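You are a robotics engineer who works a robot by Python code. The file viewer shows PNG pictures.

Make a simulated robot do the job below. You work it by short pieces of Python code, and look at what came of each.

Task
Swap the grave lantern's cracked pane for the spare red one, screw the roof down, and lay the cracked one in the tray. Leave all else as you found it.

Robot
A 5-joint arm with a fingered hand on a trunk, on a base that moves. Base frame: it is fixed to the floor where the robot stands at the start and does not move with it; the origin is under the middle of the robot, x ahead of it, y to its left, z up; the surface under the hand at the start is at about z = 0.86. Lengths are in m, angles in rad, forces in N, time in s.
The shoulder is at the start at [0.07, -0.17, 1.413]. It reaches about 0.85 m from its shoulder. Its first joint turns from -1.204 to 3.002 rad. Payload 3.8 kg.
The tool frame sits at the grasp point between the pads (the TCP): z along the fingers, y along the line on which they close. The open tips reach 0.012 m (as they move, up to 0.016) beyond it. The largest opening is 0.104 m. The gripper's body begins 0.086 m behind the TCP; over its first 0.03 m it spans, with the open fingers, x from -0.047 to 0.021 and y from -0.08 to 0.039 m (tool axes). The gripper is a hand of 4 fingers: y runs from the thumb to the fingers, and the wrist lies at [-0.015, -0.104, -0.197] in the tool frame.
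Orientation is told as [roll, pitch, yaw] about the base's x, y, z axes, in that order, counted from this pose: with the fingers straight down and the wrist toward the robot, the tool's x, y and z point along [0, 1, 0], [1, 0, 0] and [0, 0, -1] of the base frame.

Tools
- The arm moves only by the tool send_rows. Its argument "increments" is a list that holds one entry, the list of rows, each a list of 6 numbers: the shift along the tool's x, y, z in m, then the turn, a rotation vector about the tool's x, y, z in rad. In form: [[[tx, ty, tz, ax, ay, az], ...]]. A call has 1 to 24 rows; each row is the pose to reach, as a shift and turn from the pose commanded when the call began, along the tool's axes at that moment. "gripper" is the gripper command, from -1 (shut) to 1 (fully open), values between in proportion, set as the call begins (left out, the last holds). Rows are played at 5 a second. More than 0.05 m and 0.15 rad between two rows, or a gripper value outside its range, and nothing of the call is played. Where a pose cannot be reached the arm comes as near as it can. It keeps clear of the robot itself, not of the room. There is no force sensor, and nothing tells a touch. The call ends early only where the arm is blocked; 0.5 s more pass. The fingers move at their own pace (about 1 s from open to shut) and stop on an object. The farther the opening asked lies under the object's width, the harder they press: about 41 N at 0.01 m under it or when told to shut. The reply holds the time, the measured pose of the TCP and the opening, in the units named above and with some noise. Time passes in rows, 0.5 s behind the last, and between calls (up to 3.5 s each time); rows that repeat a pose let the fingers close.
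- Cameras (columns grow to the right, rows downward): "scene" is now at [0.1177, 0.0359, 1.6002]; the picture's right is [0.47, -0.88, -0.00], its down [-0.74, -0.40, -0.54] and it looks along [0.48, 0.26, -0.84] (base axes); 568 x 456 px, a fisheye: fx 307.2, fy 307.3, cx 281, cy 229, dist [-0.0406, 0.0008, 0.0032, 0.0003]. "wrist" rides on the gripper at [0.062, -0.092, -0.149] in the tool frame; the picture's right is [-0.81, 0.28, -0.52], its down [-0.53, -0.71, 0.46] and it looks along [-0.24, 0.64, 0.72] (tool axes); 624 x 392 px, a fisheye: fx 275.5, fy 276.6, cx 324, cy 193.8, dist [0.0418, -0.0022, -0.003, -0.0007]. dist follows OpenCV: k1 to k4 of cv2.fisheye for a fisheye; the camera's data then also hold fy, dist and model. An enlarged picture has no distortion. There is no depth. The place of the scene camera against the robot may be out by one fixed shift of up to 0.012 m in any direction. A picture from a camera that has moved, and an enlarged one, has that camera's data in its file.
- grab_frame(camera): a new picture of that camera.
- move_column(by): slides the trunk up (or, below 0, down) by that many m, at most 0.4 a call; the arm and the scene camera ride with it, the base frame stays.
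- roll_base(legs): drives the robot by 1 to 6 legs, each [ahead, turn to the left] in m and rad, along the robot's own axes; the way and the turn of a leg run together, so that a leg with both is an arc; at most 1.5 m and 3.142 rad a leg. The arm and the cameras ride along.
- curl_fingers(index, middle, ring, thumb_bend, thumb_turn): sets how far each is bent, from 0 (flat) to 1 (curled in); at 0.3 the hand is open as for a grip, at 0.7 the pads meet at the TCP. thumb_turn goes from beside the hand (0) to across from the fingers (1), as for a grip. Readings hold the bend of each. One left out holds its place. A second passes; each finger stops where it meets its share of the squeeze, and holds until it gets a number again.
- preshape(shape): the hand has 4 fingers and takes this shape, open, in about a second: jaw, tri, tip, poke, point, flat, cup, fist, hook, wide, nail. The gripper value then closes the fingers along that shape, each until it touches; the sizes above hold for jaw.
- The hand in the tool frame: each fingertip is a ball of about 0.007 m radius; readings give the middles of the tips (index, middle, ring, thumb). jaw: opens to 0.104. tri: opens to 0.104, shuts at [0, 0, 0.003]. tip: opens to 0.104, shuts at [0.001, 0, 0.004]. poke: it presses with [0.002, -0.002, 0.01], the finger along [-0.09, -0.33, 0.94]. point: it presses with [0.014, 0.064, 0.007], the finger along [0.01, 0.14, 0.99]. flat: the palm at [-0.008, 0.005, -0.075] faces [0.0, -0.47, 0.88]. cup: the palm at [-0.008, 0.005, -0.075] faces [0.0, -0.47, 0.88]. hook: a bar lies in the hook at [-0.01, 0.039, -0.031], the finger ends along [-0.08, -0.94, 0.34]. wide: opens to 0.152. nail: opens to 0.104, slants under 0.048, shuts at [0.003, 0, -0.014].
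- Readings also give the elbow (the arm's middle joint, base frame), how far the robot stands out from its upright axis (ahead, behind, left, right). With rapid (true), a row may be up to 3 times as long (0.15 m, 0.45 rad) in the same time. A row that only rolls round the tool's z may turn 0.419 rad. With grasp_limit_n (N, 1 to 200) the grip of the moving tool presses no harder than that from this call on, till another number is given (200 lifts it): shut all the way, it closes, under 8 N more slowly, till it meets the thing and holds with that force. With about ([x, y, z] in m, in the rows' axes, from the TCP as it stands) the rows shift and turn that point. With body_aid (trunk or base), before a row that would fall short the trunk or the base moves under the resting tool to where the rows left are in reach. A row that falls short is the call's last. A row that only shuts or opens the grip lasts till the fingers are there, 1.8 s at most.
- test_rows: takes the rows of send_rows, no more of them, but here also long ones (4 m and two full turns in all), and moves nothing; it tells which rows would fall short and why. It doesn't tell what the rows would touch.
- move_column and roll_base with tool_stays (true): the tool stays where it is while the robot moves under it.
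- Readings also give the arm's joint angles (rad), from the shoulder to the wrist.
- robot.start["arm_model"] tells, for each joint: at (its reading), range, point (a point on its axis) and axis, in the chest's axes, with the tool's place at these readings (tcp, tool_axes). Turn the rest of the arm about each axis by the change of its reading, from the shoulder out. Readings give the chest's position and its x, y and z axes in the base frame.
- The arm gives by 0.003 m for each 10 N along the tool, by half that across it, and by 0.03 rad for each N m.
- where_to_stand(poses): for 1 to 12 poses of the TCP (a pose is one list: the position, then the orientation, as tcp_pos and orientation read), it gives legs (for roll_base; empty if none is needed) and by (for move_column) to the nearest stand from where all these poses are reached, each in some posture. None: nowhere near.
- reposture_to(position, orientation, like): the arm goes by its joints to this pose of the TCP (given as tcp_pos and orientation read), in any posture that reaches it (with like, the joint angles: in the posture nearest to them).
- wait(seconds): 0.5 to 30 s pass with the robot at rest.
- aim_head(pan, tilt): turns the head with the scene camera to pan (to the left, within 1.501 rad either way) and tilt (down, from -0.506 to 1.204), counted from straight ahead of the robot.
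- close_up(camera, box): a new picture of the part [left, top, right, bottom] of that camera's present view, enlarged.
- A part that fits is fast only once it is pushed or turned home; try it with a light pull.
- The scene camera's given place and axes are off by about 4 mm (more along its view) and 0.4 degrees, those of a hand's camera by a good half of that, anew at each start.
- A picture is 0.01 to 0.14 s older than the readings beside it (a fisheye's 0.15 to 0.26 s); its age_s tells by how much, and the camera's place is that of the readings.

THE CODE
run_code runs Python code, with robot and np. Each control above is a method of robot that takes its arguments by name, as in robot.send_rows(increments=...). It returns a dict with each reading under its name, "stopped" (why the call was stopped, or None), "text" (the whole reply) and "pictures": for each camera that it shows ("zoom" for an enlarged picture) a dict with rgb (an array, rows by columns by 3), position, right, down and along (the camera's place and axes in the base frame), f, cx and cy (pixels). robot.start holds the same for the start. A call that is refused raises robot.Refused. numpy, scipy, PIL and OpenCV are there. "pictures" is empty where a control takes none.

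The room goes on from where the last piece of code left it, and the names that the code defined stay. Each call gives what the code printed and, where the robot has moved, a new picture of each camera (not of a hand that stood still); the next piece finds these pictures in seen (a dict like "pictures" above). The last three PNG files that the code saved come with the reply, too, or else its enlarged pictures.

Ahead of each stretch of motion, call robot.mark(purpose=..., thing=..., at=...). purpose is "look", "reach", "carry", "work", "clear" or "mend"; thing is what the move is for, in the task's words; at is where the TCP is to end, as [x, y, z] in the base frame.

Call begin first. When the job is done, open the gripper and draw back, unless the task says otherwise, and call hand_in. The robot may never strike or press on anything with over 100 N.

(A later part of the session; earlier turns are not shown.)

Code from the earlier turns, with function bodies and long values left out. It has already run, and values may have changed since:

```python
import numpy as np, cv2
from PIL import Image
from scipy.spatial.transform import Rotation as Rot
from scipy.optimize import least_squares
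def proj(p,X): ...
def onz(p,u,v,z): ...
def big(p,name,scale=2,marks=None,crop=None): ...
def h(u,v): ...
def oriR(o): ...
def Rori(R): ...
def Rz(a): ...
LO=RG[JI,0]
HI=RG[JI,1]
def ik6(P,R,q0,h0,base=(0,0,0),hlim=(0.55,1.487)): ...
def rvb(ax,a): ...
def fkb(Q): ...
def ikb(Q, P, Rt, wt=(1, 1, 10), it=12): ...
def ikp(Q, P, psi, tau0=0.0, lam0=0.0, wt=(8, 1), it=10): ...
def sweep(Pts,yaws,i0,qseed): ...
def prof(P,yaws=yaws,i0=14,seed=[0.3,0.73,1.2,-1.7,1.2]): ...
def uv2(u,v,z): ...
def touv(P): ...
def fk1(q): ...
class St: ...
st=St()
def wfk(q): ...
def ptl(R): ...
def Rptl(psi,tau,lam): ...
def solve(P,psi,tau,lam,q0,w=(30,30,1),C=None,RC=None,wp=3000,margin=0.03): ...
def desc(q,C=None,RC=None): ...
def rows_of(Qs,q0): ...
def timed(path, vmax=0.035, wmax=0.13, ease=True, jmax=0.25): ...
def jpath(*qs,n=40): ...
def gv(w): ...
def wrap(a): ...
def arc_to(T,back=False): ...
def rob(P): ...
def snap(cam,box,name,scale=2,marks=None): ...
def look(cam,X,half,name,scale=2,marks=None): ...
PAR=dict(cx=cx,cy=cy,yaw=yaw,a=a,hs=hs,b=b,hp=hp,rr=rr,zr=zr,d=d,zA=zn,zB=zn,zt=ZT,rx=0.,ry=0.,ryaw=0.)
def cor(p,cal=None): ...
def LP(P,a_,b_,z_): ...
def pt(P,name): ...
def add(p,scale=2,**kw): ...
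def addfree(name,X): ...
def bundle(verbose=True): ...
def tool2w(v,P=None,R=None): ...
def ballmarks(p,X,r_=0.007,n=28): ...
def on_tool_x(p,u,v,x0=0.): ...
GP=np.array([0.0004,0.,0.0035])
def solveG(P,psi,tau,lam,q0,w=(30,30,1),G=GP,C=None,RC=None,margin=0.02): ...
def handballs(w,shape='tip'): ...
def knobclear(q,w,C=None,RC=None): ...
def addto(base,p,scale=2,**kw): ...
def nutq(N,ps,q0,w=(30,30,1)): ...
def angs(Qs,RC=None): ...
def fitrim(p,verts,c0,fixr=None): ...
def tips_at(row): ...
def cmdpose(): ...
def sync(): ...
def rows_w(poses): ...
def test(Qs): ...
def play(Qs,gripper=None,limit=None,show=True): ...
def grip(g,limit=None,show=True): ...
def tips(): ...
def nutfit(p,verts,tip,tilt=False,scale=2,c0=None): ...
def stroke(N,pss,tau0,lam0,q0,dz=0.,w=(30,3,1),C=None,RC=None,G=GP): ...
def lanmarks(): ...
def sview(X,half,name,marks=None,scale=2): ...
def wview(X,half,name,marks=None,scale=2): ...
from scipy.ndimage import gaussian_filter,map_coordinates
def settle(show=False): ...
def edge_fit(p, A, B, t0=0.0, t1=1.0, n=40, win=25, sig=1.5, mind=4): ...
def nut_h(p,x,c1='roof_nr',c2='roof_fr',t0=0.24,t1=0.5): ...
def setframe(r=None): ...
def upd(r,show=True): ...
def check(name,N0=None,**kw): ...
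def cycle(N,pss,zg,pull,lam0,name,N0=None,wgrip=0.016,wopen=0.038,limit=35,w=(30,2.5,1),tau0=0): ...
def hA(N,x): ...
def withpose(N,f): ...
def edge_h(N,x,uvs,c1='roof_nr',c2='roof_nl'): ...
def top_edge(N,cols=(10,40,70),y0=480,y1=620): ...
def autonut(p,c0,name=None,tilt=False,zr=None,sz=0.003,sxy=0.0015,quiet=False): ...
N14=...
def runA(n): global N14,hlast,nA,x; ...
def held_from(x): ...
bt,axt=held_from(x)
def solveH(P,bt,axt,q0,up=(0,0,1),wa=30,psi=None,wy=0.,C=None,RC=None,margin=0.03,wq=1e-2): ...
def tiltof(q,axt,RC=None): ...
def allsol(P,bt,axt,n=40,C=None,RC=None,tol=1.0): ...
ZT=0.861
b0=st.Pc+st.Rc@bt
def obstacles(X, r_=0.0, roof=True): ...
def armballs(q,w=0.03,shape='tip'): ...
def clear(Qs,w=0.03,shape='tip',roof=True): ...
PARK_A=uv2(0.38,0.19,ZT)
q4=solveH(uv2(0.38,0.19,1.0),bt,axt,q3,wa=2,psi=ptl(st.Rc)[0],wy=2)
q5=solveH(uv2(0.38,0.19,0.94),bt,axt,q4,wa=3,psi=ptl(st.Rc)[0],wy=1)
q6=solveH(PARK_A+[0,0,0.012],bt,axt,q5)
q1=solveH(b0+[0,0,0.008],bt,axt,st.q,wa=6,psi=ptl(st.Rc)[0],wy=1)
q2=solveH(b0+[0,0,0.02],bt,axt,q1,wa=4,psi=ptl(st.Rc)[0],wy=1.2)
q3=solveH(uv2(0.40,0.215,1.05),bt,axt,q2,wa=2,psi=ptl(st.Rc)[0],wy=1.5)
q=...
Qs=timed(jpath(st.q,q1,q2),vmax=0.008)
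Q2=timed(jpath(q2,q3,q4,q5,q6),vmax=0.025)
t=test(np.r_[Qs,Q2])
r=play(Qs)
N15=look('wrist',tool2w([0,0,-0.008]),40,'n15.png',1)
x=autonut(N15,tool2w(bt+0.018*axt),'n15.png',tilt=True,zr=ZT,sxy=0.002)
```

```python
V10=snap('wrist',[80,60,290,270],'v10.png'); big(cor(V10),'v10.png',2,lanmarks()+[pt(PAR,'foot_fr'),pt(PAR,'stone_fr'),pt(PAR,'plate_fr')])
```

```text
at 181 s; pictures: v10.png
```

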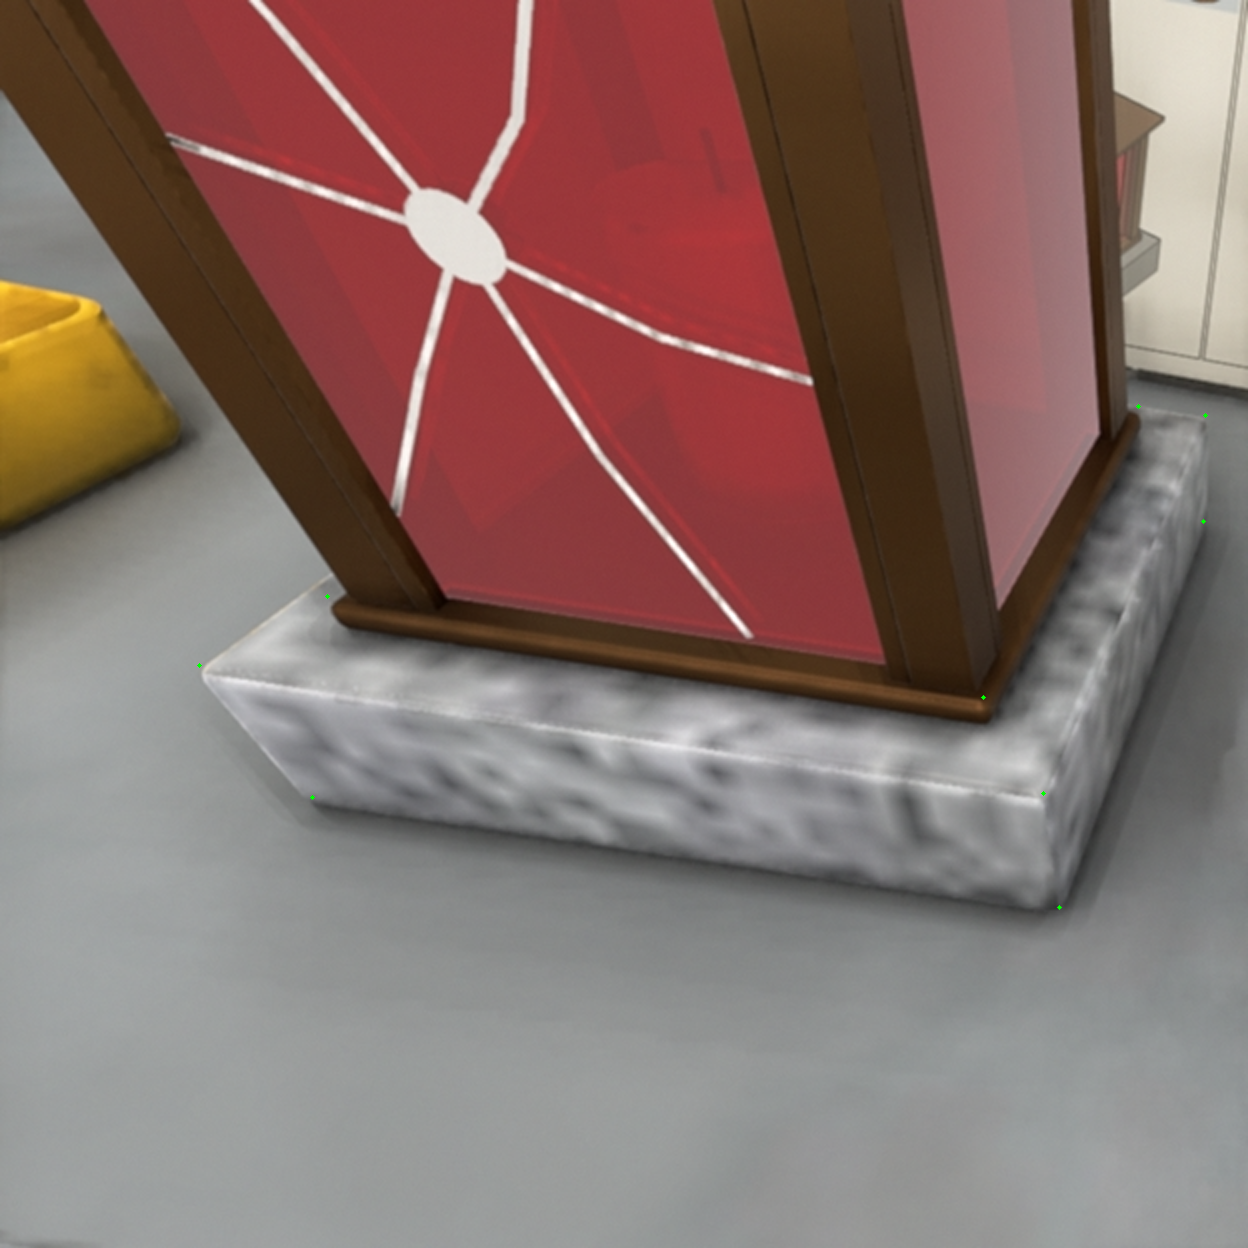

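```python
ZT=0.860; bt,axt=held_from(x); PARK_A=uv2(0.38,0.19,ZT)
qa=solveH(PARK_A+[0,0,0.004],bt,axt,st.q); qb=solveH(PARK_A+[0,0,-0.0008],bt,axt,qa); print(desc(qb),tiltof(qb,axt))
play([qa,qb,qb]); settle(True)
NB=pt(PAR,'B'); NB[2]=1.0405
def scanB(C,th):
    RC=Rz(th); q=np.array([0.2,0.75,1.4,-1.8,1.0]); out={}
    for rng_ in (range(-50,31,10),range(-50,-141,-10)):
        q=np.array([0.2,0.75,1.4,-1.8,1.0])
        for ps in rng_:
            q=solveG(NB,np.radians(ps),0,-0.36,q,w=(30,4,1),C=C,RC=RC,margin=0.025); a_=np.degrees(ptl(RC@fk1(q)[1]))
            out[ps]=(round(a_[1]),round(a_[2]),round(knobclear(q,0.038,C,RC)*1000))
    return [(k,)+out[k] for k in sorted(out)]
for L_,dth in ((0.143,0),(0.155,0),(0.143,-1.2)):
    C=st.C+L_*np.array([np.cos(st.th),np.sin(st.th),0]); th=st.th+np.radians(dth); print(L_,dth,Rz(th).T@(NB-C),touv(C)); print(scanB(C,th))
```

```text
P [0.4173 0.0842 0.871 ] yaw/tau/lean [-29.1  -2.5  28.7] q [-0.401  0.77   0.973  0.059  1.757] 0.0
t 181.7 None | tcp [0.4167 0.0837 0.8716] meas-cmd [-0.6 -0.5  0.6] [ 0.003 -0.    -0.001] w 0.0207 ptl [-29.1  -2.4  28.8] flex [-0.8  0.7 -0.9]
t 182.2 None | tcp [0.4166 0.0836 0.8716] meas-cmd [-0.7 -0.6  0.6] [ 0.003 -0.    -0.001] w 0.0207 ptl [-29.1  -2.4  28.8] flex [-0.7  0.7 -0.9]
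0.143 0 [ 0.3955 -0.5542 -0.434 ] [-0.1434  0.4762  1.4745]
[(-140, 1, -10, 2), (-130, 1, -14, 5), (-120, 1, -15, 9), (-110, 1, -15, 14), (-100, 1, -15, 18), (-90, 1, -14, 21), (-80, 1, -15, 24), (-70, 1, -16, 29), (-60, 0, -17, 34), (-50, 0, -19, 30), (-40, 0, -22, 26), (-30, 0, -24, 22), (-20, 0, -27, 17), (-10, 0, -30, 14), (0, -1, -33, 10), (10, -1, -36, 7), (20, -1, -38, 6), (30, -1, -39, 5)]
0.155 0 [ 0.3835 -0.5542 -0.434 ] [-0.1351  0.4848  1.4745]
[(-140, 0, -13, 2), (-130, 0, -17, 5), (-120, 0, -19, 9), (-110, 1, -20, 14), (-100, 2, -21, 18), (-90, 0, -17, 23), (-80, 0, -17, 27), (-70, 0, -18, 31), (-60, 0, -19, 34), (-50, 0, -21, 30), (-40, 0, -23, 26), (-30, 0, -26, 22), (-20, 0, -28, 17), (-10, 0, -31, 14), (0, -1, -34, 10), (10, -1, -36, 7), (20, -1, -38, 6), (30, -2, -37, 5)]
0.143 -1.2 [ 0.407  -0.5458 -0.434 ] [-0.1434  0.4762  1.4745]
[(-140, 1, -10, 2), (-130, 1, -13, 4), (-120, 1, -14, 8), (-110, 1, -14, 13), (-100, 1, -12, 17), (-90, 1, -12, 18), (-80, 1, -12, 22), (-70, 1, -13, 27), (-60, 1, -15, 33), (-50, 0, -17, 30), (-40, 0, -20, 26), (-30, 0, -23, 22), (-20, 0, -26, 17), (-10, 0, -29, 14), (0, -1, -32, 10), (10, -1, -36, 7), (20, -1, -38, 6), (30, -1, -40, 5)]
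at 182 s; pictures: scene, wrist
```

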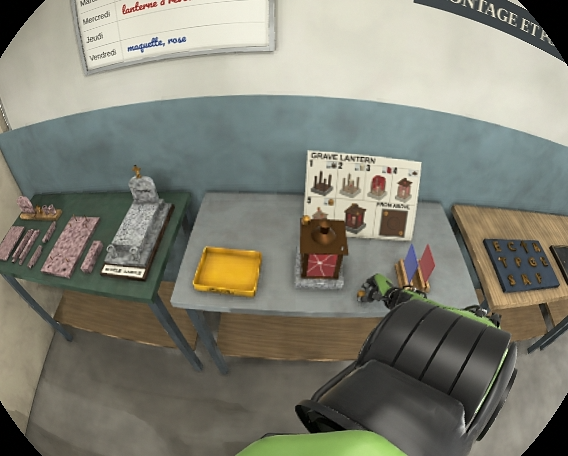

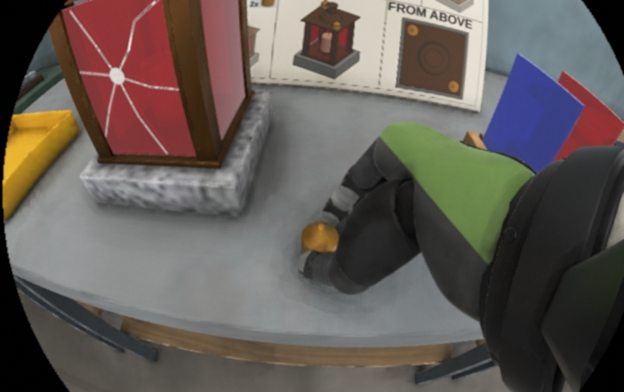

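```python
a_=ptl(st.Rc); Gc=st.Pc+st.Rc@GP
qd=solveH(PARK_A+[0,0,-0.0018],bt,axt,st.q)
qu=solveG(Gc+[0,0,0.035],a_[0],a_[1],a_[2],st.q,w=(1,3,2))
qhB=solveG(np.array([0.486,0.1545,1.122]),np.radians(-55),0,-0.42,np.array([0.2,0.85,1.7,-1.9,0.9]),w=(3,3,1),margin=0.04)
qm=solveG(uv2(0.385,0.17,1.05),np.radians(-35),np.radians(-8),0.05,(qu+qhB)/2,w=(1,1,1))
qm2=0.5*(qu+qhB); qm2=solveG(uv2(0.385,0.175,1.06),*ptl(st.RC@fk1(qm2)[1]),qm2,w=(1,1,1))
for q in (qu,qm2,qhB): print(desc(q))
Qs=np.r_[timed(jpath(qd,qu),vmax=0.015,ease=False),timed(jpath(qu,qm2,qhB),vmax=0.035)]
t=test(Qs); print(len(Qs),t,clear(Qs,0.046),min(knobclear(q,0.046) for q in Qs))
assert 'every' in t and clear(Qs,0.046)['lantern']>0.02
robot.mark(purpose='clear',thing='near roof nut',at=[float(v) for v in wfk(qu)[0]])
play([qd,qd,qd],gripper=gv(0.046)); 
robot.mark(purpose='reach',thing='far roof nut',at=[float(v) for v in NB+[0,0,0.003]])
play(Qs)
V11=sview(PARK_A,25,'v11.png',[PARK_A,PARK_A+[0,0,0.0287]],1)
r=robot.roll_base(legs=[[0.145,0.0]]); setframe(r); upd(r,False); settle(); setframe(); sync(); upd(st.r); print(rob(NB),touv(st.C),np.degrees(st.th))
```

```text
P [0.4174 0.0841 0.906 ] yaw/tau/lean [-25.9  -1.6  28.4] q [-0.529  0.881  1.138  0.013  1.864]
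P [0.4159 0.0698 1.0633] yaw/tau/lean [-40.8 -21.2   1.3] q [-1.003  1.512  1.937 -1.299  2.483]
P [0.4865 0.1552 1.1254] yaw/tau/lean [-52.   -3.7 -19.8] q [ 0.243  0.81   1.602 -1.967  1.089]
19 every row is in reach {'lantern': 0.059, 'rack': 0.061, 'card': 0.214, 'table': 0.01} 0.062461051584791434
t 183.3 None | tcp [0.4183 0.0845 0.8725] meas-cmd [1.  0.3 2.5] [ 0.004 -0.003  0.004] w 0.0455 ptl [-29.   -2.5  29. ] flex [-1.5  1.1 -0.5]
t 187.7 None | tcp [0.4882 0.1538 1.1248] meas-cmd [ 1.7 -1.4 -0.6] [0.003 0.003 0.   ] w 0.0475 ptl [-52.   -3.4 -19.9] flex [-0.2  0.8  0.6]
t 190.0 None | tcp [0.6128 0.2296 1.125 ] meas-cmd [1.1 0.4 0.1] [-0.002  0.002  0.001] w 0.0475 ptl [-52.   -3.5 -20. ] flex [0. 0. 0.]
[ 0.3941 -0.5532 -0.4344] [-0.1413  0.4772  1.4753] 31.05907416950363
at 190 s; pictures: scene, wrist, v11.png
```

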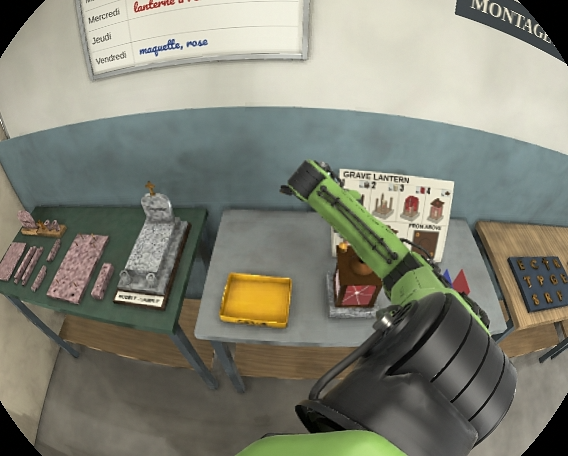

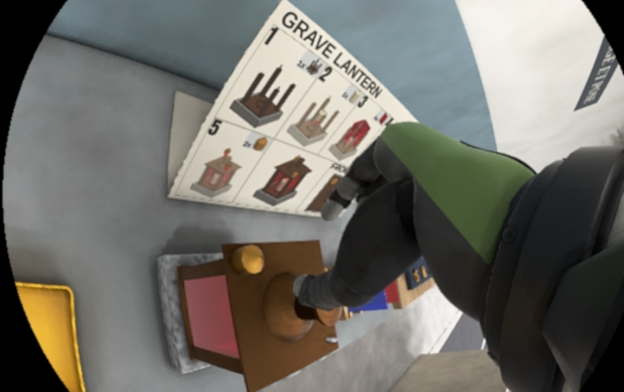

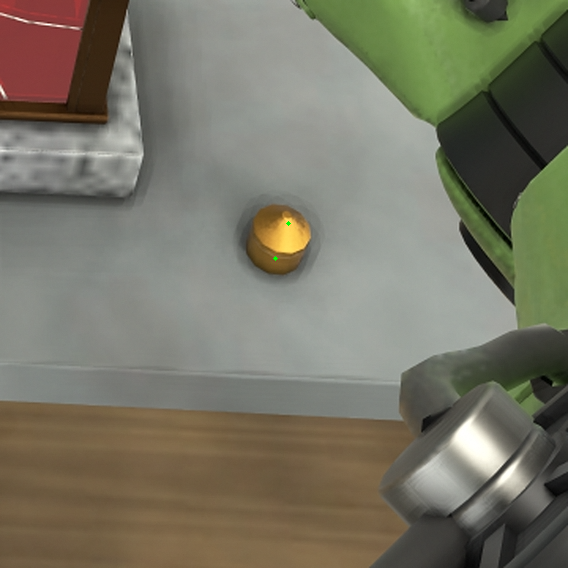

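```python
V12=snap('wrist',[195,222,365,392],'v12.png'); big(cor(V12),'v12.png',2,lanmarks()+[LP(PAR,-PAR['d'],-PAR['d'],PAR['zr']),LP(PAR,-PAR['d'],-PAR['d'],PAR['zr']+0.008)])
```

```text
at 190 s; pictures: v12.png
```

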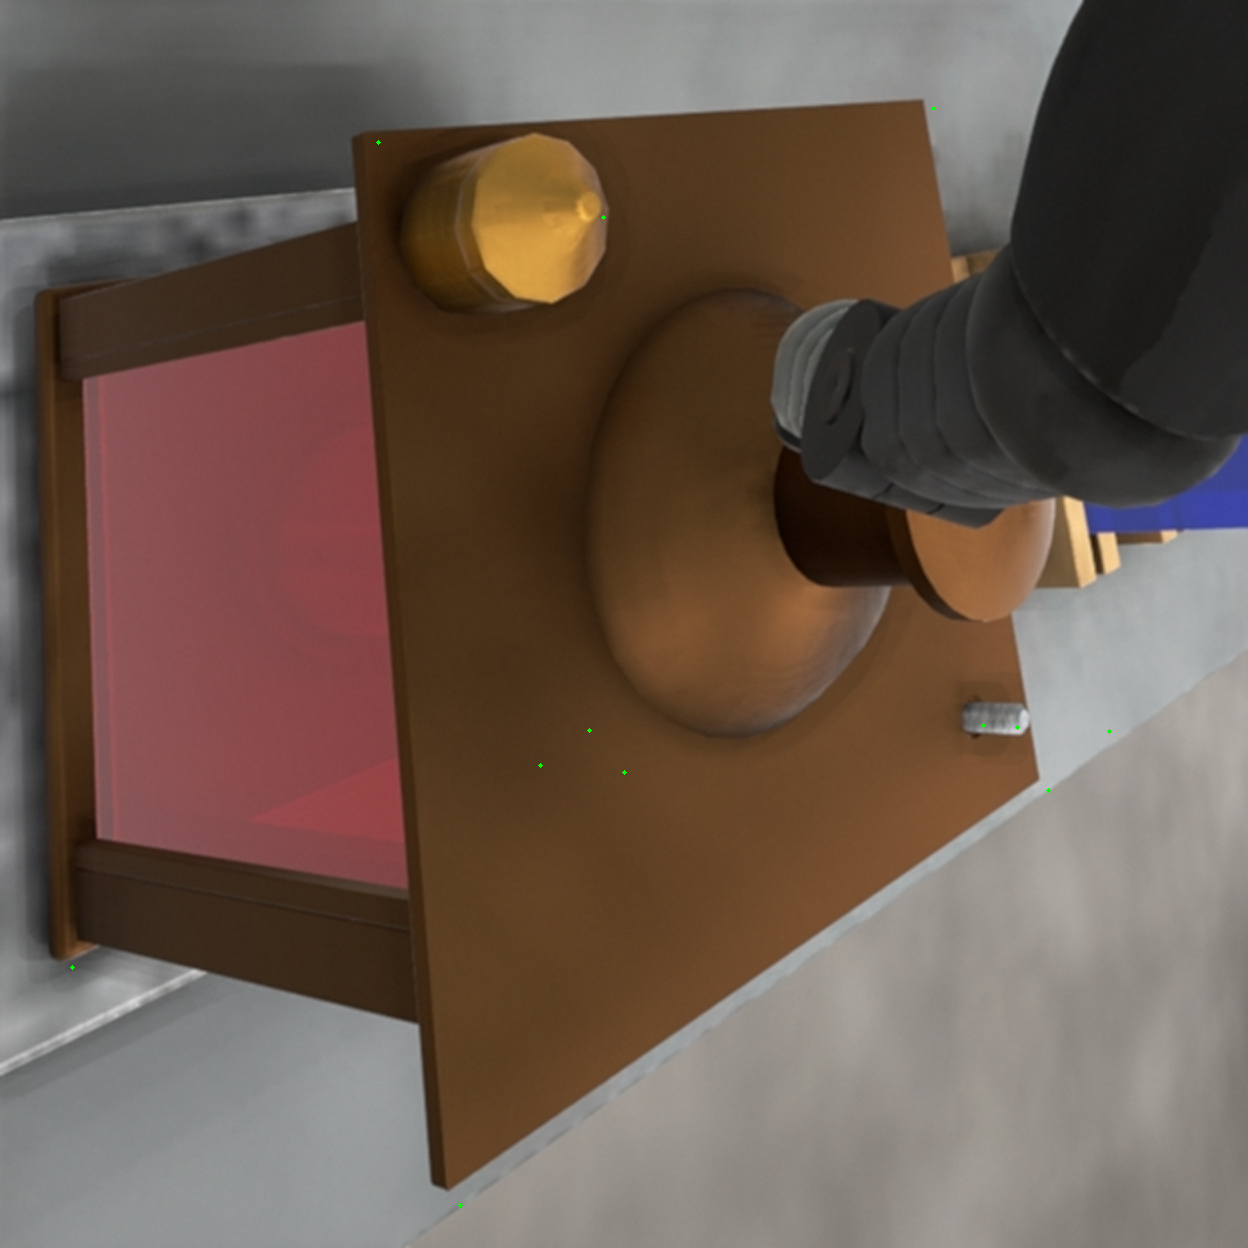

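```python
import copy
def relocate(views,apply=True,sz=0.0015,P=None):
    P=PAR if P is None else P
    def mod(x):
        Q=dict(P); Q['cx']+=x[0]; Q['cy']+=x[1]; Q['yaw']+=x[3]
        for k in ('hs','hp','zr','zA','zB','zt'): Q[k]+=x[2]
        return Q
    def f(x):
        Q=mod(x); o=[[x[2]/sz*0.7,x[3]/0.02]]
        for p,scale,obs in views:
            c=cor(p)
            for n,uv in obs.items(): o.append((proj(c,pt(Q,n))-np.array([(uv[0]+.5)/scale-.5,(uv[1]+.5)/scale-.5]))/(uv[2] if len(uv)>2 else 1))
        return np.concatenate(o)
    s=least_squares(f,np.zeros(4),x_scale=1e-3); print('shift mm',np.round(s.x[:3]*1000,1),'yaw',round(s.x[3],4),'res',np.round(s.fun[2:],1))
    if apply: P.update(mod(s.x))
    return s.x
PAR_A=dict(PAR)
relocate([(V12,2,dict(roof_fl=(366,131),roof_fr=(923,99),roof_nr=(1039,778),roof_nl=(447,1189),B=(590,206),plate_nl=(62,960,3)))])
print(pt(PAR,'B'),PAR['zr'])
c=cor(V12); base_=onz(c,*h(975,718),PAR['zr']); print('stud base',base_,LP(PAR,-PAR['d'],-PAR['d'],PAR['zr']))
for hh in (0.008,0.009,0.010,0.011): print(hh,proj(c,LP(PAR,-PAR['d'],-PAR['d'],PAR['zr']+hh))*2+.5)
NB=pt(PAR,'B'); NB[2]=PAR['zr']+0.0100
PS_B=np.linspace(-120,-2,25)
QB=stroke(NB,PS_B[::-1],0,-21,np.array([0.0,0.8,1.65,-1.4,0.6]),w=(30,3,1))[::-1]; print(angs(QB)[::3],np.abs(np.diff(QB,axis=0)).max(0),min(knobclear(q,0.038) for q in QB)); print(QB[::3])
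```

```text
shift mm [ 2.2  0.4 -1.3] yaw 0.002 res [-0.2  0.2  0.2 -0.1 -0.2  0.3  0.2  0.1 -0.  -0.4  0.3 -0.6]
[0.612  0.2275 1.0578] 1.0290206079258
stud base [0.4874 0.1543 1.029 ] [0.4882 0.1543 1.029 ]
0.008 [1006.8792  715.7444]
0.009 [1011.1091  715.9242]
0.01 [1015.3555  716.1046]
0.011 [1019.6185  716.2858]
[[-119.9996    0.9399  -15.7249]
 [-105.2505    1.2458  -15.7456]
 [ -90.5       1.3491  -15.1097]
 [ -75.7493    1.0654  -15.4154]
 [ -60.9991    0.5987  -17.0693]
 [ -46.2497    0.1367  -19.8782]
 [ -31.5008   -0.253   -23.5295]
 [ -16.7524   -0.5811  -27.7394]
 [  -2.0039   -0.9087  -32.1615]] [0.058  0.0173 0.1025 0.0546 0.0621] 0.00828557801020794
[[ 0.7756  0.664   0.5164 -1.9312  1.9175]
 [ 0.6084  0.6663  0.8091 -1.9681  1.7416]
 [ 0.4699  0.6782  1.0396 -1.9431  1.58  ]
 [ 0.3582  0.6948  1.2096 -1.8819  1.4142]
 [ 0.2647  0.7131  1.3376 -1.8016  1.2399]
 [ 0.1796  0.7328  1.441  -1.709   1.0619]
 [ 0.0937  0.7556  1.5316 -1.6036  0.8881]
 [-0.0008  0.7857  1.615  -1.48    0.7284]
 [-0.1115  0.8305  1.6903 -1.3282  0.5967]]
at 190 s; pictures: none, as the robot has not moved
```

```python
NB[2]=PAR['zr']+0.0105
G0=st.Pc+st.Rc@GP; q=st.q; path=[q]
for t in np.linspace(0.1,1,10):
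    P=G0+(NB-G0)*np.array([min(1,2*t),min(1,2*t),t])
    q=solveG(P,np.radians(-52-9*t),0,np.radians(-21),q,w=(10,3,1.0 if t>0.95 else 2),margin=0.03); path.append(q)
Qs=timed(path,vmax=0.018); print(angs(Qs),min(knobclear(q,0.046) for q in Qs),clear(Qs,0.046)); t=test(Qs); print(t)
assert 'every' in t and angs(Qs)[:,2].max()<-12
play(Qs,gripper=gv(0.042)); settle(True)
B0=np.array([NB[0],NB[1],PAR['zr']+0.018]); N16,x=check('n16.png',B0)
```

```text
[[-52.8037  -0.948  -21.8271]
 [-54.5852  -0.1496 -21.3315]
 [-56.4095   0.2637 -20.4573]
 [-58.2363   0.7331 -19.593 ]
 [-60.0646   1.2508 -18.756 ]
 [-60.9922   0.5927 -17.1013]] 0.034313087088120954 {'lantern': 0.002, 'rack': 0.319, 'card': 0.187, 'table': 0.172}
every row is in reach
t 191.6 None | tcp [0.6117 0.2278 1.0441] meas-cmd [-0.9  0.1  1.1] [ 0.001 -0.002  0.   ] w 0.0401 ptl [-61.    0.6 -17. ] flex [-1.1 -0.2 -1.2]
t 192.1 None | tcp [0.6119 0.2276 1.0438] meas-cmd [-0.7 -0.1  0.8] [ 0.001 -0.002  0.   ] w 0.0401 ptl [-61.    0.6 -17. ] flex [-0.9 -0.1 -1.2]
  rim [0.6104 0.2282 1.0486] over roof 19.6 phase -0.7 tilt  score -3.00 | in tool [ 0.0001 -0.0012  0.0036] rim over grip 8.3
at 192 s; pictures: scene, wrist, n16.png
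```

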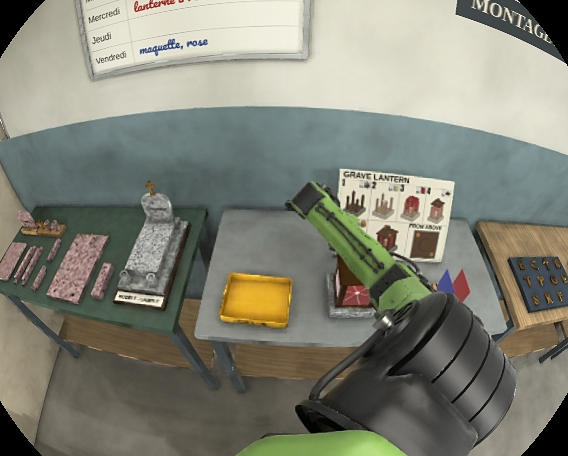

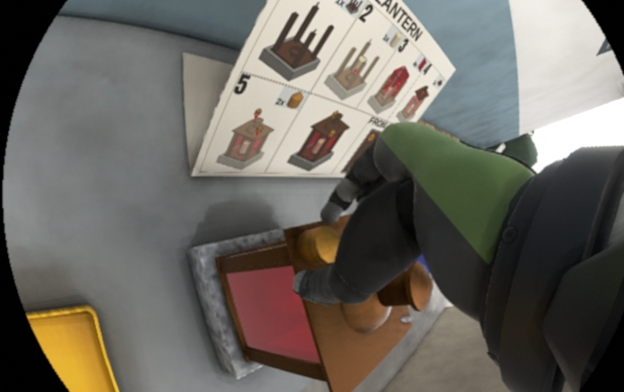

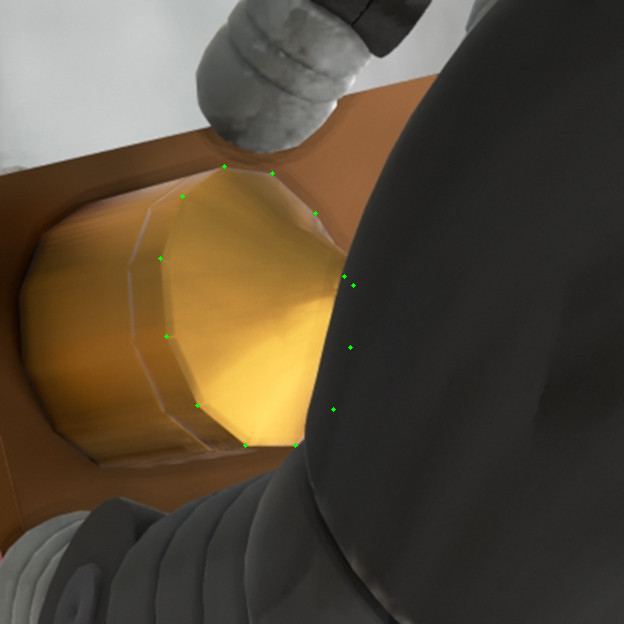

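```python
NBc=np.array([0.6113,0.2275,1.0390])
QF=stroke(NBc,np.linspace(-61,-2,13),0,-21,st.q,dz=0.0003,w=(30,3,1))
robot.mark(purpose='work',thing='far roof nut',at=[float(v) for v in wfk(QF[-1])[0]])
play([QF[0]]*3+list(timed(QF,wmax=0.13)),gripper=gv(0.016),limit=35); settle(True); print(tips())
B0=np.array([0.6108,0.2275,1.0475])
N17=look('wrist',B0+[0,0,-0.008],45,'n17.png',1); x=autonut(N17,B0,'n17.png')
```

```text
t 195.1 None | tcp [0.6113 0.2322 1.0428] meas-cmd [-0.   3.2  0.3] [-0.     0.003  0.002] w 0.0199 ptl [ -1.9  -0.7 -32.2] flex [-0.3  1.6 -0.1]
t 195.6 None | tcp [0.6115 0.231  1.0439] meas-cmd [0.2 2.  1.4] [-0.     0.001  0.002] w 0.0199 ptl [ -1.9  -0.9 -32.2] flex [-0.4  1.5 -0.1]
index [0.0027 0.0155 0.0036] thumb [ 0.001  -0.0159  0.0019] mid [ 0.0019 -0.0002  0.0027]
  rim [0.6108 0.2267 1.0485] over roof 19.5 phase -4.5 tilt  score -1.81 | in tool [-0.002  -0.0006  0.005 ] rim over grip 7.8
at 196 s; pictures: scene, wrist, n17.png
```

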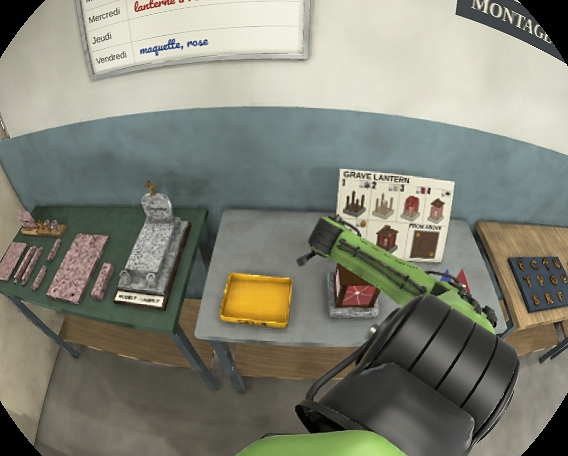

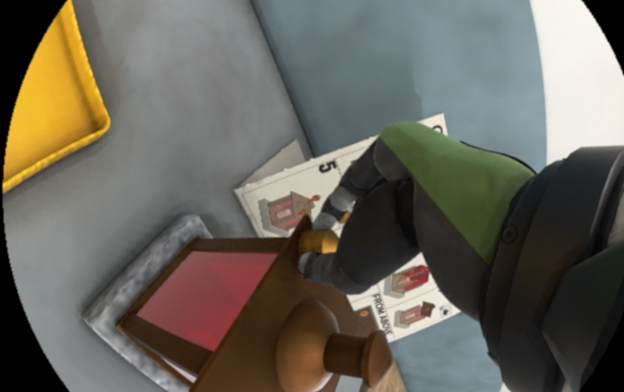

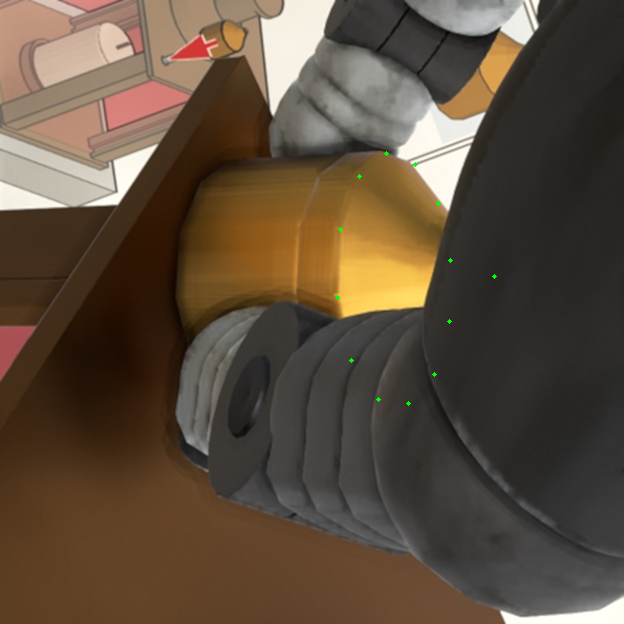

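```python
def hB(N,x): return nut_h(N,x,'roof_fl','roof_nl',0.04,0.3)
print(hB(N17,x))
NBc=np.array([0.6112,0.2264,1.0392]); turnB=57.
def cycleB(pss,zg,pull,wgrip=0.016,meas=True):
    Ng=np.array([NBc[0],NBc[1],zg]); p0=np.degrees(ptl(st.Rc)[0])
    QB=stroke(Ng,np.linspace(p0,pss[0],25),0,-21,st.q,w=(30,3,1)); assert np.abs(np.diff(np.r_[[st.q],QB],axis=0)).max()<0.25 and angs(QB)[:,2].max()<-10
    play([st.q]+list(timed(np.r_[[st.q],QB[1:]],wmax=0.142,jmax=0.2)),gripper=gv(0.038),show=False); e0=np.round((st.P-st.Pc)*1000,1)
    QF=stroke(Ng,pss,0,-21,st.q,dz=pull,w=(30,3,1)); assert np.abs(np.diff(np.r_[[st.q],QF],axis=0)).max()<0.25 and angs(QF)[:,2].max()<-10
    play([st.q]*3+list(timed(QF,wmax=0.142,jmax=0.2)),gripper=gv(wgrip),limit=35,show=False); settle(True); print('  start err',e0,tips())
    N0=np.array([B0[0],B0[1],1.0475+turnB/360*0.00072]); N=look('wrist',N0+[0,0,-0.008],45,'nb.png',1); x=autonut(N,N0,'nb.png'); return N,x
for k in range(3):
    N18,x=cycleB(PS_B,1.0392+turnB/360*0.00072,0.0003); turnB+=111; print('turn',turnB,'height',hB(N18,x))
    f=np.array(st.r['fingertips'])
    if max(abs(f[0,0]),abs(f[3,0]))>0.0035: print('CHECK'); break
```

```text
(np.float64(21.45), np.float64(-1.65), 40)
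t 205.5 None | tcp [0.6112 0.2279 1.0446] meas-cmd [-0.  -0.   1.8] [-0.004  0.    -0.   ] w 0.0166 ptl [ -2.   -0.9 -32.5] flex [-1.9  1.7  0. ]
  start err [ 0.  -0.9  0.3] index [0.0018 0.0152 0.0044] thumb [ 0.0009 -0.0187  0.0021] mid [ 0.0014 -0.0018  0.0033]
  rim [0.61   0.2257 1.049 ] over roof 20.0 phase -6.9 tilt  score -1.84 | in tool [-0.0002 -0.0012  0.0039] rim over grip 7.6
turn 168.0 height (np.float64(22.12), np.float64(-0.61), 40)
t 216.2 None | tcp [0.6122 0.2287 1.0428] meas-cmd [ 1.   0.8 -0.2] [ 0.001  0.001 -0.   ] w 0.0213 ptl [ -2.   -0.9 -32.3] flex [-0.7 -0.4  0.3]
  start err [-0.1  0.  -0.8] index [0.0014 0.0158 0.0034] thumb [-0.0007 -0.0167  0.003 ] mid [ 0.0003 -0.0004  0.0032]
  rim [0.6109 0.2248 1.049 ] over roof 20.0 phase -1.8 tilt  score -2.00 | in tool [-0.0016 -0.0012  0.0048] rim over grip 9.3
turn 279.0 height (np.float64(22.34), np.float64(-0.32), 40)
t 226.0 None | tcp [0.6111 0.2289 1.0426] meas-cmd [-0.1  1.  -0.6] [-0.002  0.002  0.002] w 0.0185 ptl [ -1.9  -0.8 -32.5] flex [-0.7  1.5 -0.3]
  start err [ 0.5 -0.4  0.3] index [-0.0008  0.0146  0.0037] thumb [ 0.     -0.0167  0.0033] mid [-0.0004 -0.001   0.0035]
  rim [0.6105 0.2266 1.049 ] over roof 19.9 phase 3.3 tilt  score -1.80 | in tool [-0.0003 -0.0005  0.0039] rim over grip 9.5
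turn 390.0 height (np.float64(21.71), np.float64(-1.14), 40)
at 226 s; pictures: scene, wrist, nb.png
```

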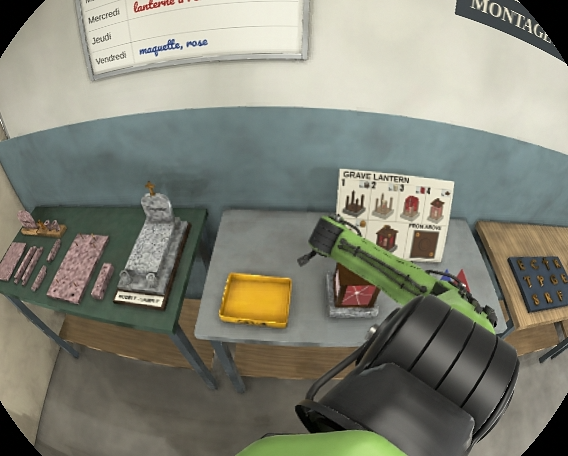

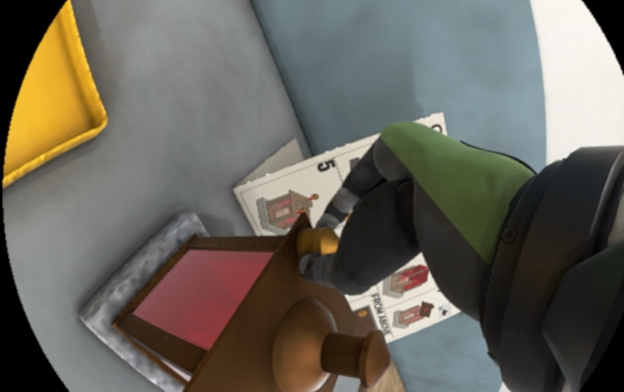

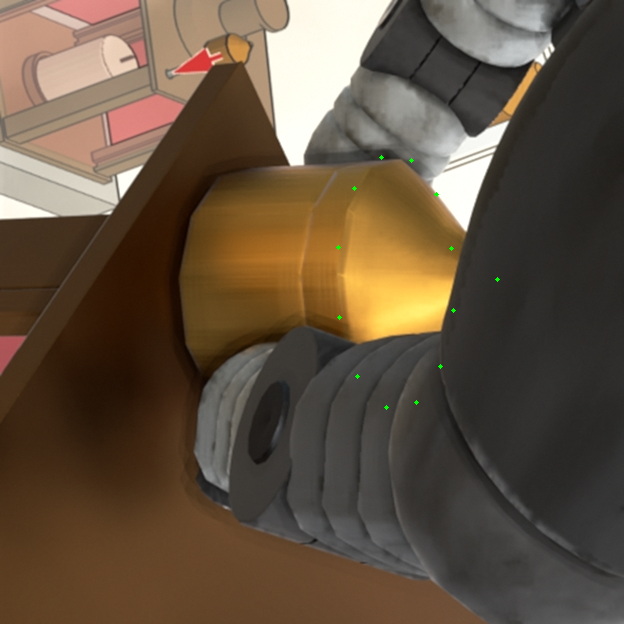

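```python
def sidegap(N):
    # rim's near edge against the roof's far-left corner, in mm along the picture's rows
    im=gaussian_filter(np.asarray(N['rgb']).astype(float),(4,1.2,0)); c=cor(N)
    u,v=proj(c,np.array([B0[0],B0[1],1.0475+turnB/360*0.00072])); v=int(v)-12
    g=np.diff(im[v-12:v+12,:,1].mean(0)); lo=int(u)-80; i=lo+g[lo:int(u)-25].argmax()
    a,b=proj(c,pt(PAR,'roof_fl')); sub=np.asarray(N['rgb']).astype(float)[max(0,int(b)-40):int(b)+60,int(a)-40:int(a)+45]
    dark=(sub[...,2]<55)&(sub[...,0]>35); ys,xs=np.nonzero(dark); k=ys<=ys.min()+2
    return i,int(a)-40+xs[k].max(),round((i-(int(a)-40+xs[k].max()))/11.0,1)
NBs=[N17,N18]
for k in range(4):
    N18,x=cycleB(PS_B,1.0392+turnB/360*0.00072,0.0003); turnB+=111; NBs.append(N18); print('turn',turnB,'height',hB(N18,x))
    f=np.array(st.r['fingertips'])
    if max(abs(f[0,0]),abs(f[3,0]))>0.0035: print('CHECK'); break
Image.fromarray(np.concatenate([np.concatenate([np.asarray(N['rgb'])[20:400,100:480] for N in row],1) for row in (NBs[:3],(NBs[3:]+NBs[-1:]*3)[:3])],0).astype(np.uint8)).save('nb.png')
```

```text
t 236.1 None | tcp [0.6131 0.2286 1.044 ] meas-cmd [1.9 0.7 0.6] [ 0.002  0.001 -0.005] w 0.021 ptl [ -2.3  -0.9 -32.3] flex [-2.9  0.3  0.1]
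  start err [-0.5  0.7  0.5] index [0.0013 0.0152 0.0025] thumb [ 0.0006 -0.0168  0.0022] mid [ 0.0009 -0.0008  0.0024]
  rim [0.6112 0.2261 1.0489] over roof 19.9 phase -1.7 tilt  score -2.11 | in tool [-0.0005 -0.0018  0.004 ] rim over grip 8.1
turn 501.0 height (np.float64(22.32), np.float64(-1.73), 40)
t 246.6 None | tcp [0.6116 0.2281 1.0427] meas-cmd [ 0.4  0.2 -1. ] [-0.     0.002  0.002] w 0.0192 ptl [ -1.9  -0.8 -32.4] flex [-0.9 -0.7 -0.8]
  start err [-0.4  0.   0.4] index [-0.0002  0.0151  0.004 ] thumb [ 0.0003 -0.0181  0.0029] mid [ 0.     -0.0015  0.0034]
  rim [0.6113 0.2272 1.0489] over roof 19.9 phase -4.7 tilt  score -2.00 | in tool [ 0.0009 -0.0003  0.0032] rim over grip 9.4
turn 612.0 height (np.float64(19.55), np.float64(0.75), 35)
t 256.6 None | tcp [0.6097 0.2304 1.0457] meas-cmd [-1.5  2.5  1.8] [ 0.001 -0.002 -0.   ] w 0.0213 ptl [ -2.   -1.  -32.4] flex [-0.8  1.3 -0.3]
  start err [ 0.9  0.9 -0.6] index [0.0019 0.0154 0.0032] thumb [ 0.001  -0.0162  0.0025] mid [ 0.0014 -0.0004  0.0029]
  rim [0.6107 0.2263 1.0495] over roof 20.5 phase -5.2 tilt  score -1.85 | in tool [-0.0017  0.0011  0.0049] rim over grip 7.0
turn 723.0 height (np.float64(22.47), np.float64(-1.17), 40)
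t 266.9 None | tcp [0.612  0.2264 1.0459] meas-cmd [ 0.8 -1.5  1.8] [-0.003 -0.001  0.002] w 0.0198 ptl [ -1.9  -1.  -32.6] flex [-3.4  0.4 -0.5]
  start err [-0.8  0.2  0.4] index [0.0021 0.0163 0.0037] thumb [ 0.0005 -0.0155  0.0023] mid [0.0013 0.0004 0.003 ]
  rim [0.6109 0.2265 1.0502] over roof 21.2 phase 6.2 tilt  score -2.02 | in tool [ 0.0018 -0.0012  0.0026] rim over grip 7.4
turn 834.0 height (np.float64(22.82), np.float64(-1.02), 40)
at 267 s; pictures: scene, wrist, nb.png
```

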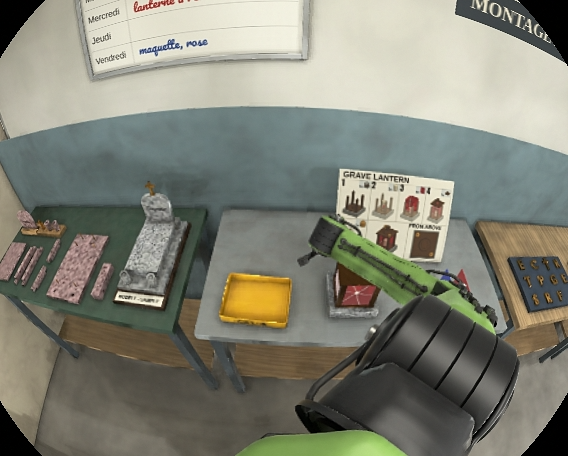

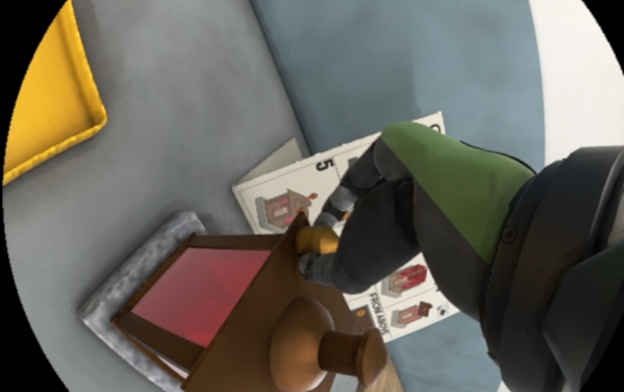

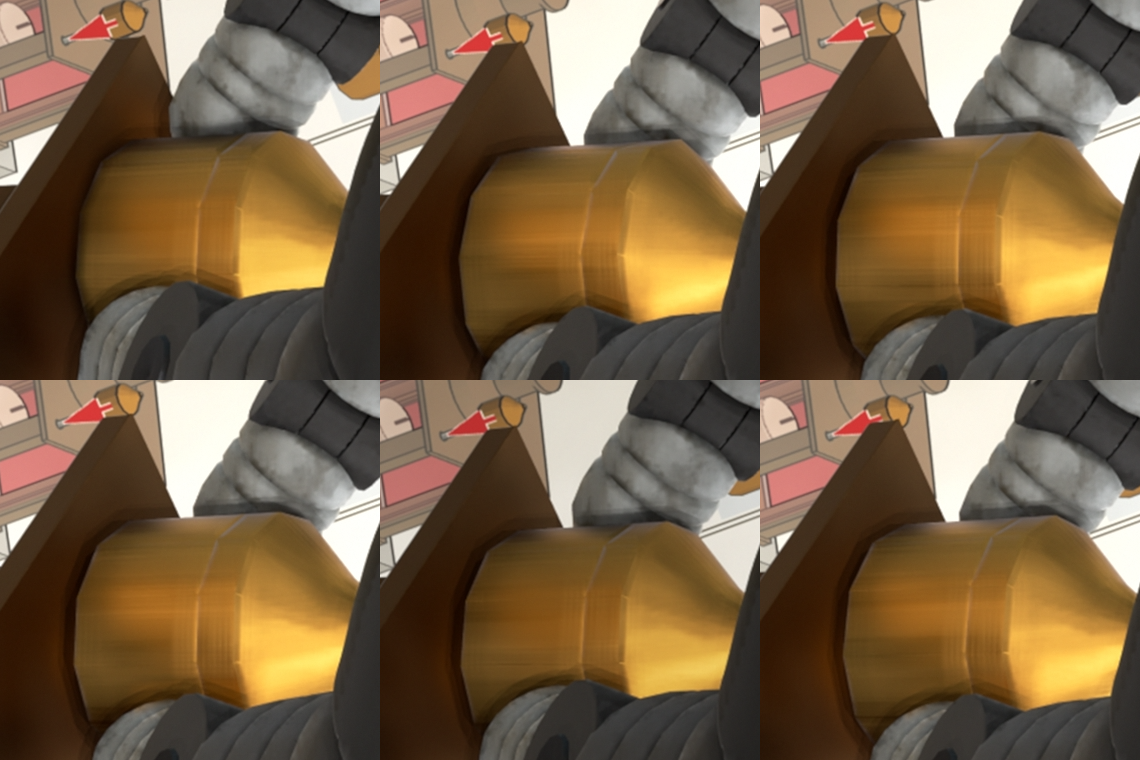

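```python
def strip(Ns,name='nb.png'):
    Image.fromarray(np.concatenate([np.asarray(N['rgb'])[20:400,130:430] for N in Ns],1).astype(np.uint8)).save(name)
for k in range(4):
    N18,x=cycleB(PS_B,1.0390+turnB/360*0.0006,0.0003); turnB+=111; NBs.append(N18); print('turn',turnB)
    f=np.array(st.r['fingertips'])
    if max(abs(f[0,0]),abs(f[3,0]))>0.0035: print('CHECK'); break
strip(NBs[-4:])
```

```text
t 277.1 None | tcp [0.6105 0.2284 1.0442] meas-cmd [-0.7  0.5  0.3] [-0.001  0.002 -0.   ] w 0.0189 ptl [ -2.   -0.8 -32.5] flex [-1.6  0.4  0.4]
  start err [-1.4  0.3  0.2] index [0.0006 0.0151 0.0035] thumb [ 0.0004 -0.0169  0.0022] mid [ 0.0005 -0.0009  0.0029]
  rim [0.6117 0.2264 1.0503] over roof 21.3 phase -5.3 tilt  score -1.93 | in tool [0.0001 0.0012 0.0037] rim over grip 9.3
turn 945.0
t 287.3 None | tcp [0.6126 0.2286 1.0446] meas-cmd [1.4 0.7 0.6] [-0.001  0.     0.002] w 0.0201 ptl [ -1.9  -0.9 -32.5] flex [-1.6  0.9  0.4]
  start err [0.1 1.4 0.6] index [0.     0.0149 0.0035] thumb [ 0.0001 -0.0167  0.003 ] mid [ 0.0001 -0.0009  0.0033]
  rim [0.6105 0.226  1.0506] over roof 21.5 phase 5.8 tilt  score -1.77 | in tool [-0.0006 -0.0021  0.0041] rim over grip 9.1
turn 1056.0
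t 297.3 None | tcp [0.61   0.2273 1.044 ] meas-cmd [-1.2 -0.6 -0.2] [ 0.001 -0.003  0.004] w 0.0207 ptl [ -1.8  -1.1 -32.4] flex [-2.   0.2  0.7]
  start err [-0.4  2.2  2.7] index [-0.0008  0.0153  0.0032] thumb [-0.0005 -0.0159  0.0017] mid [-0.0006 -0.0003  0.0024]
  rim [0.6112 0.226  1.05  ] over roof 20.9 phase 8.4 tilt  score -1.97 | in tool [0.0007 0.0012 0.0034] rim over grip 9.1
turn 1167.0
t 307.3 None | tcp [0.6114 0.2281 1.0439] meas-cmd [ 0.2  0.2 -0.5] [ 0.001 -0.002 -0.   ] w 0.0193 ptl [ -2.   -1.  -32.4] flex [-0.7  0.1  0. ]
  start err [-0.9  1.1 -0. ] index [0.     0.0159 0.0036] thumb [ 0.0009 -0.0168  0.0023] mid [ 0.0004 -0.0004  0.0029]
  rim [0.6108 0.2262 1.0517] over roof 22.7 phase -4.5 tilt  score -1.78 | in tool [ 0.     -0.0006  0.0037] rim over grip 11.0
turn 1278.0
at 307 s; pictures: scene, wrist, nb.png
```

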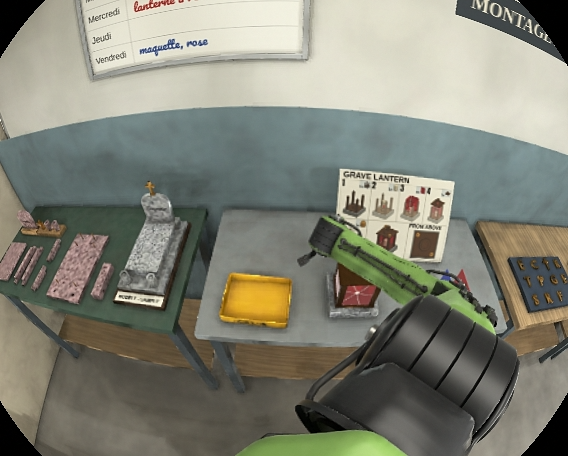

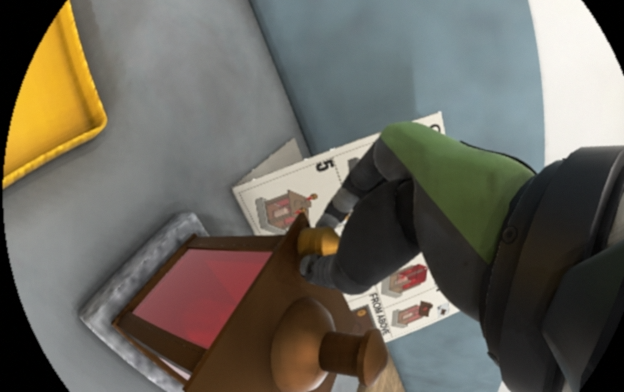

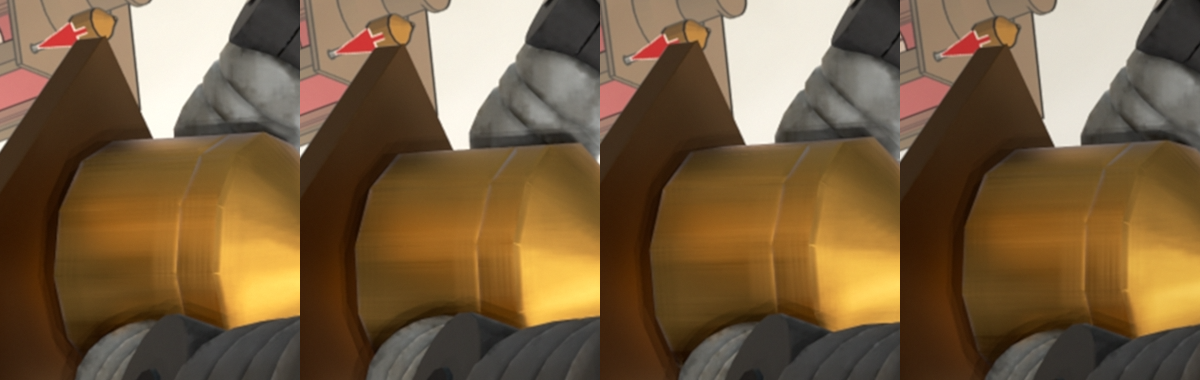

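```python
PS_B2=np.linspace(-120,-35,18)
N19,x=cycleB(PS_B2,1.0412,0.002); turnB+=80; print('turn',turnB,hB(N19,x))
```

```text
t 316.8 None | tcp [0.6114 0.2274 1.0463] meas-cmd [-0.4  0.2 -0.3] [ 0.004  0.    -0.003] w 0.0199 ptl [-35.2  -0.1 -22.9] flex [-0.7 -0.1  0. ]
  start err [-1.1  0.9  1.1] index [0.     0.016  0.0039] thumb [ 0.0007 -0.017   0.003 ] mid [ 0.0003 -0.0005  0.0034]
  rim [0.6118 0.2263 1.05  ] over roof 21.0 phase -6.6 tilt  score -2.01 | in tool [0.0007 0.0009 0.0034] rim over grip 7.1
turn 1358.0 (np.float64(21.38), np.float64(0.51), 27)
at 317 s; pictures: scene, wrist, nb.png
```

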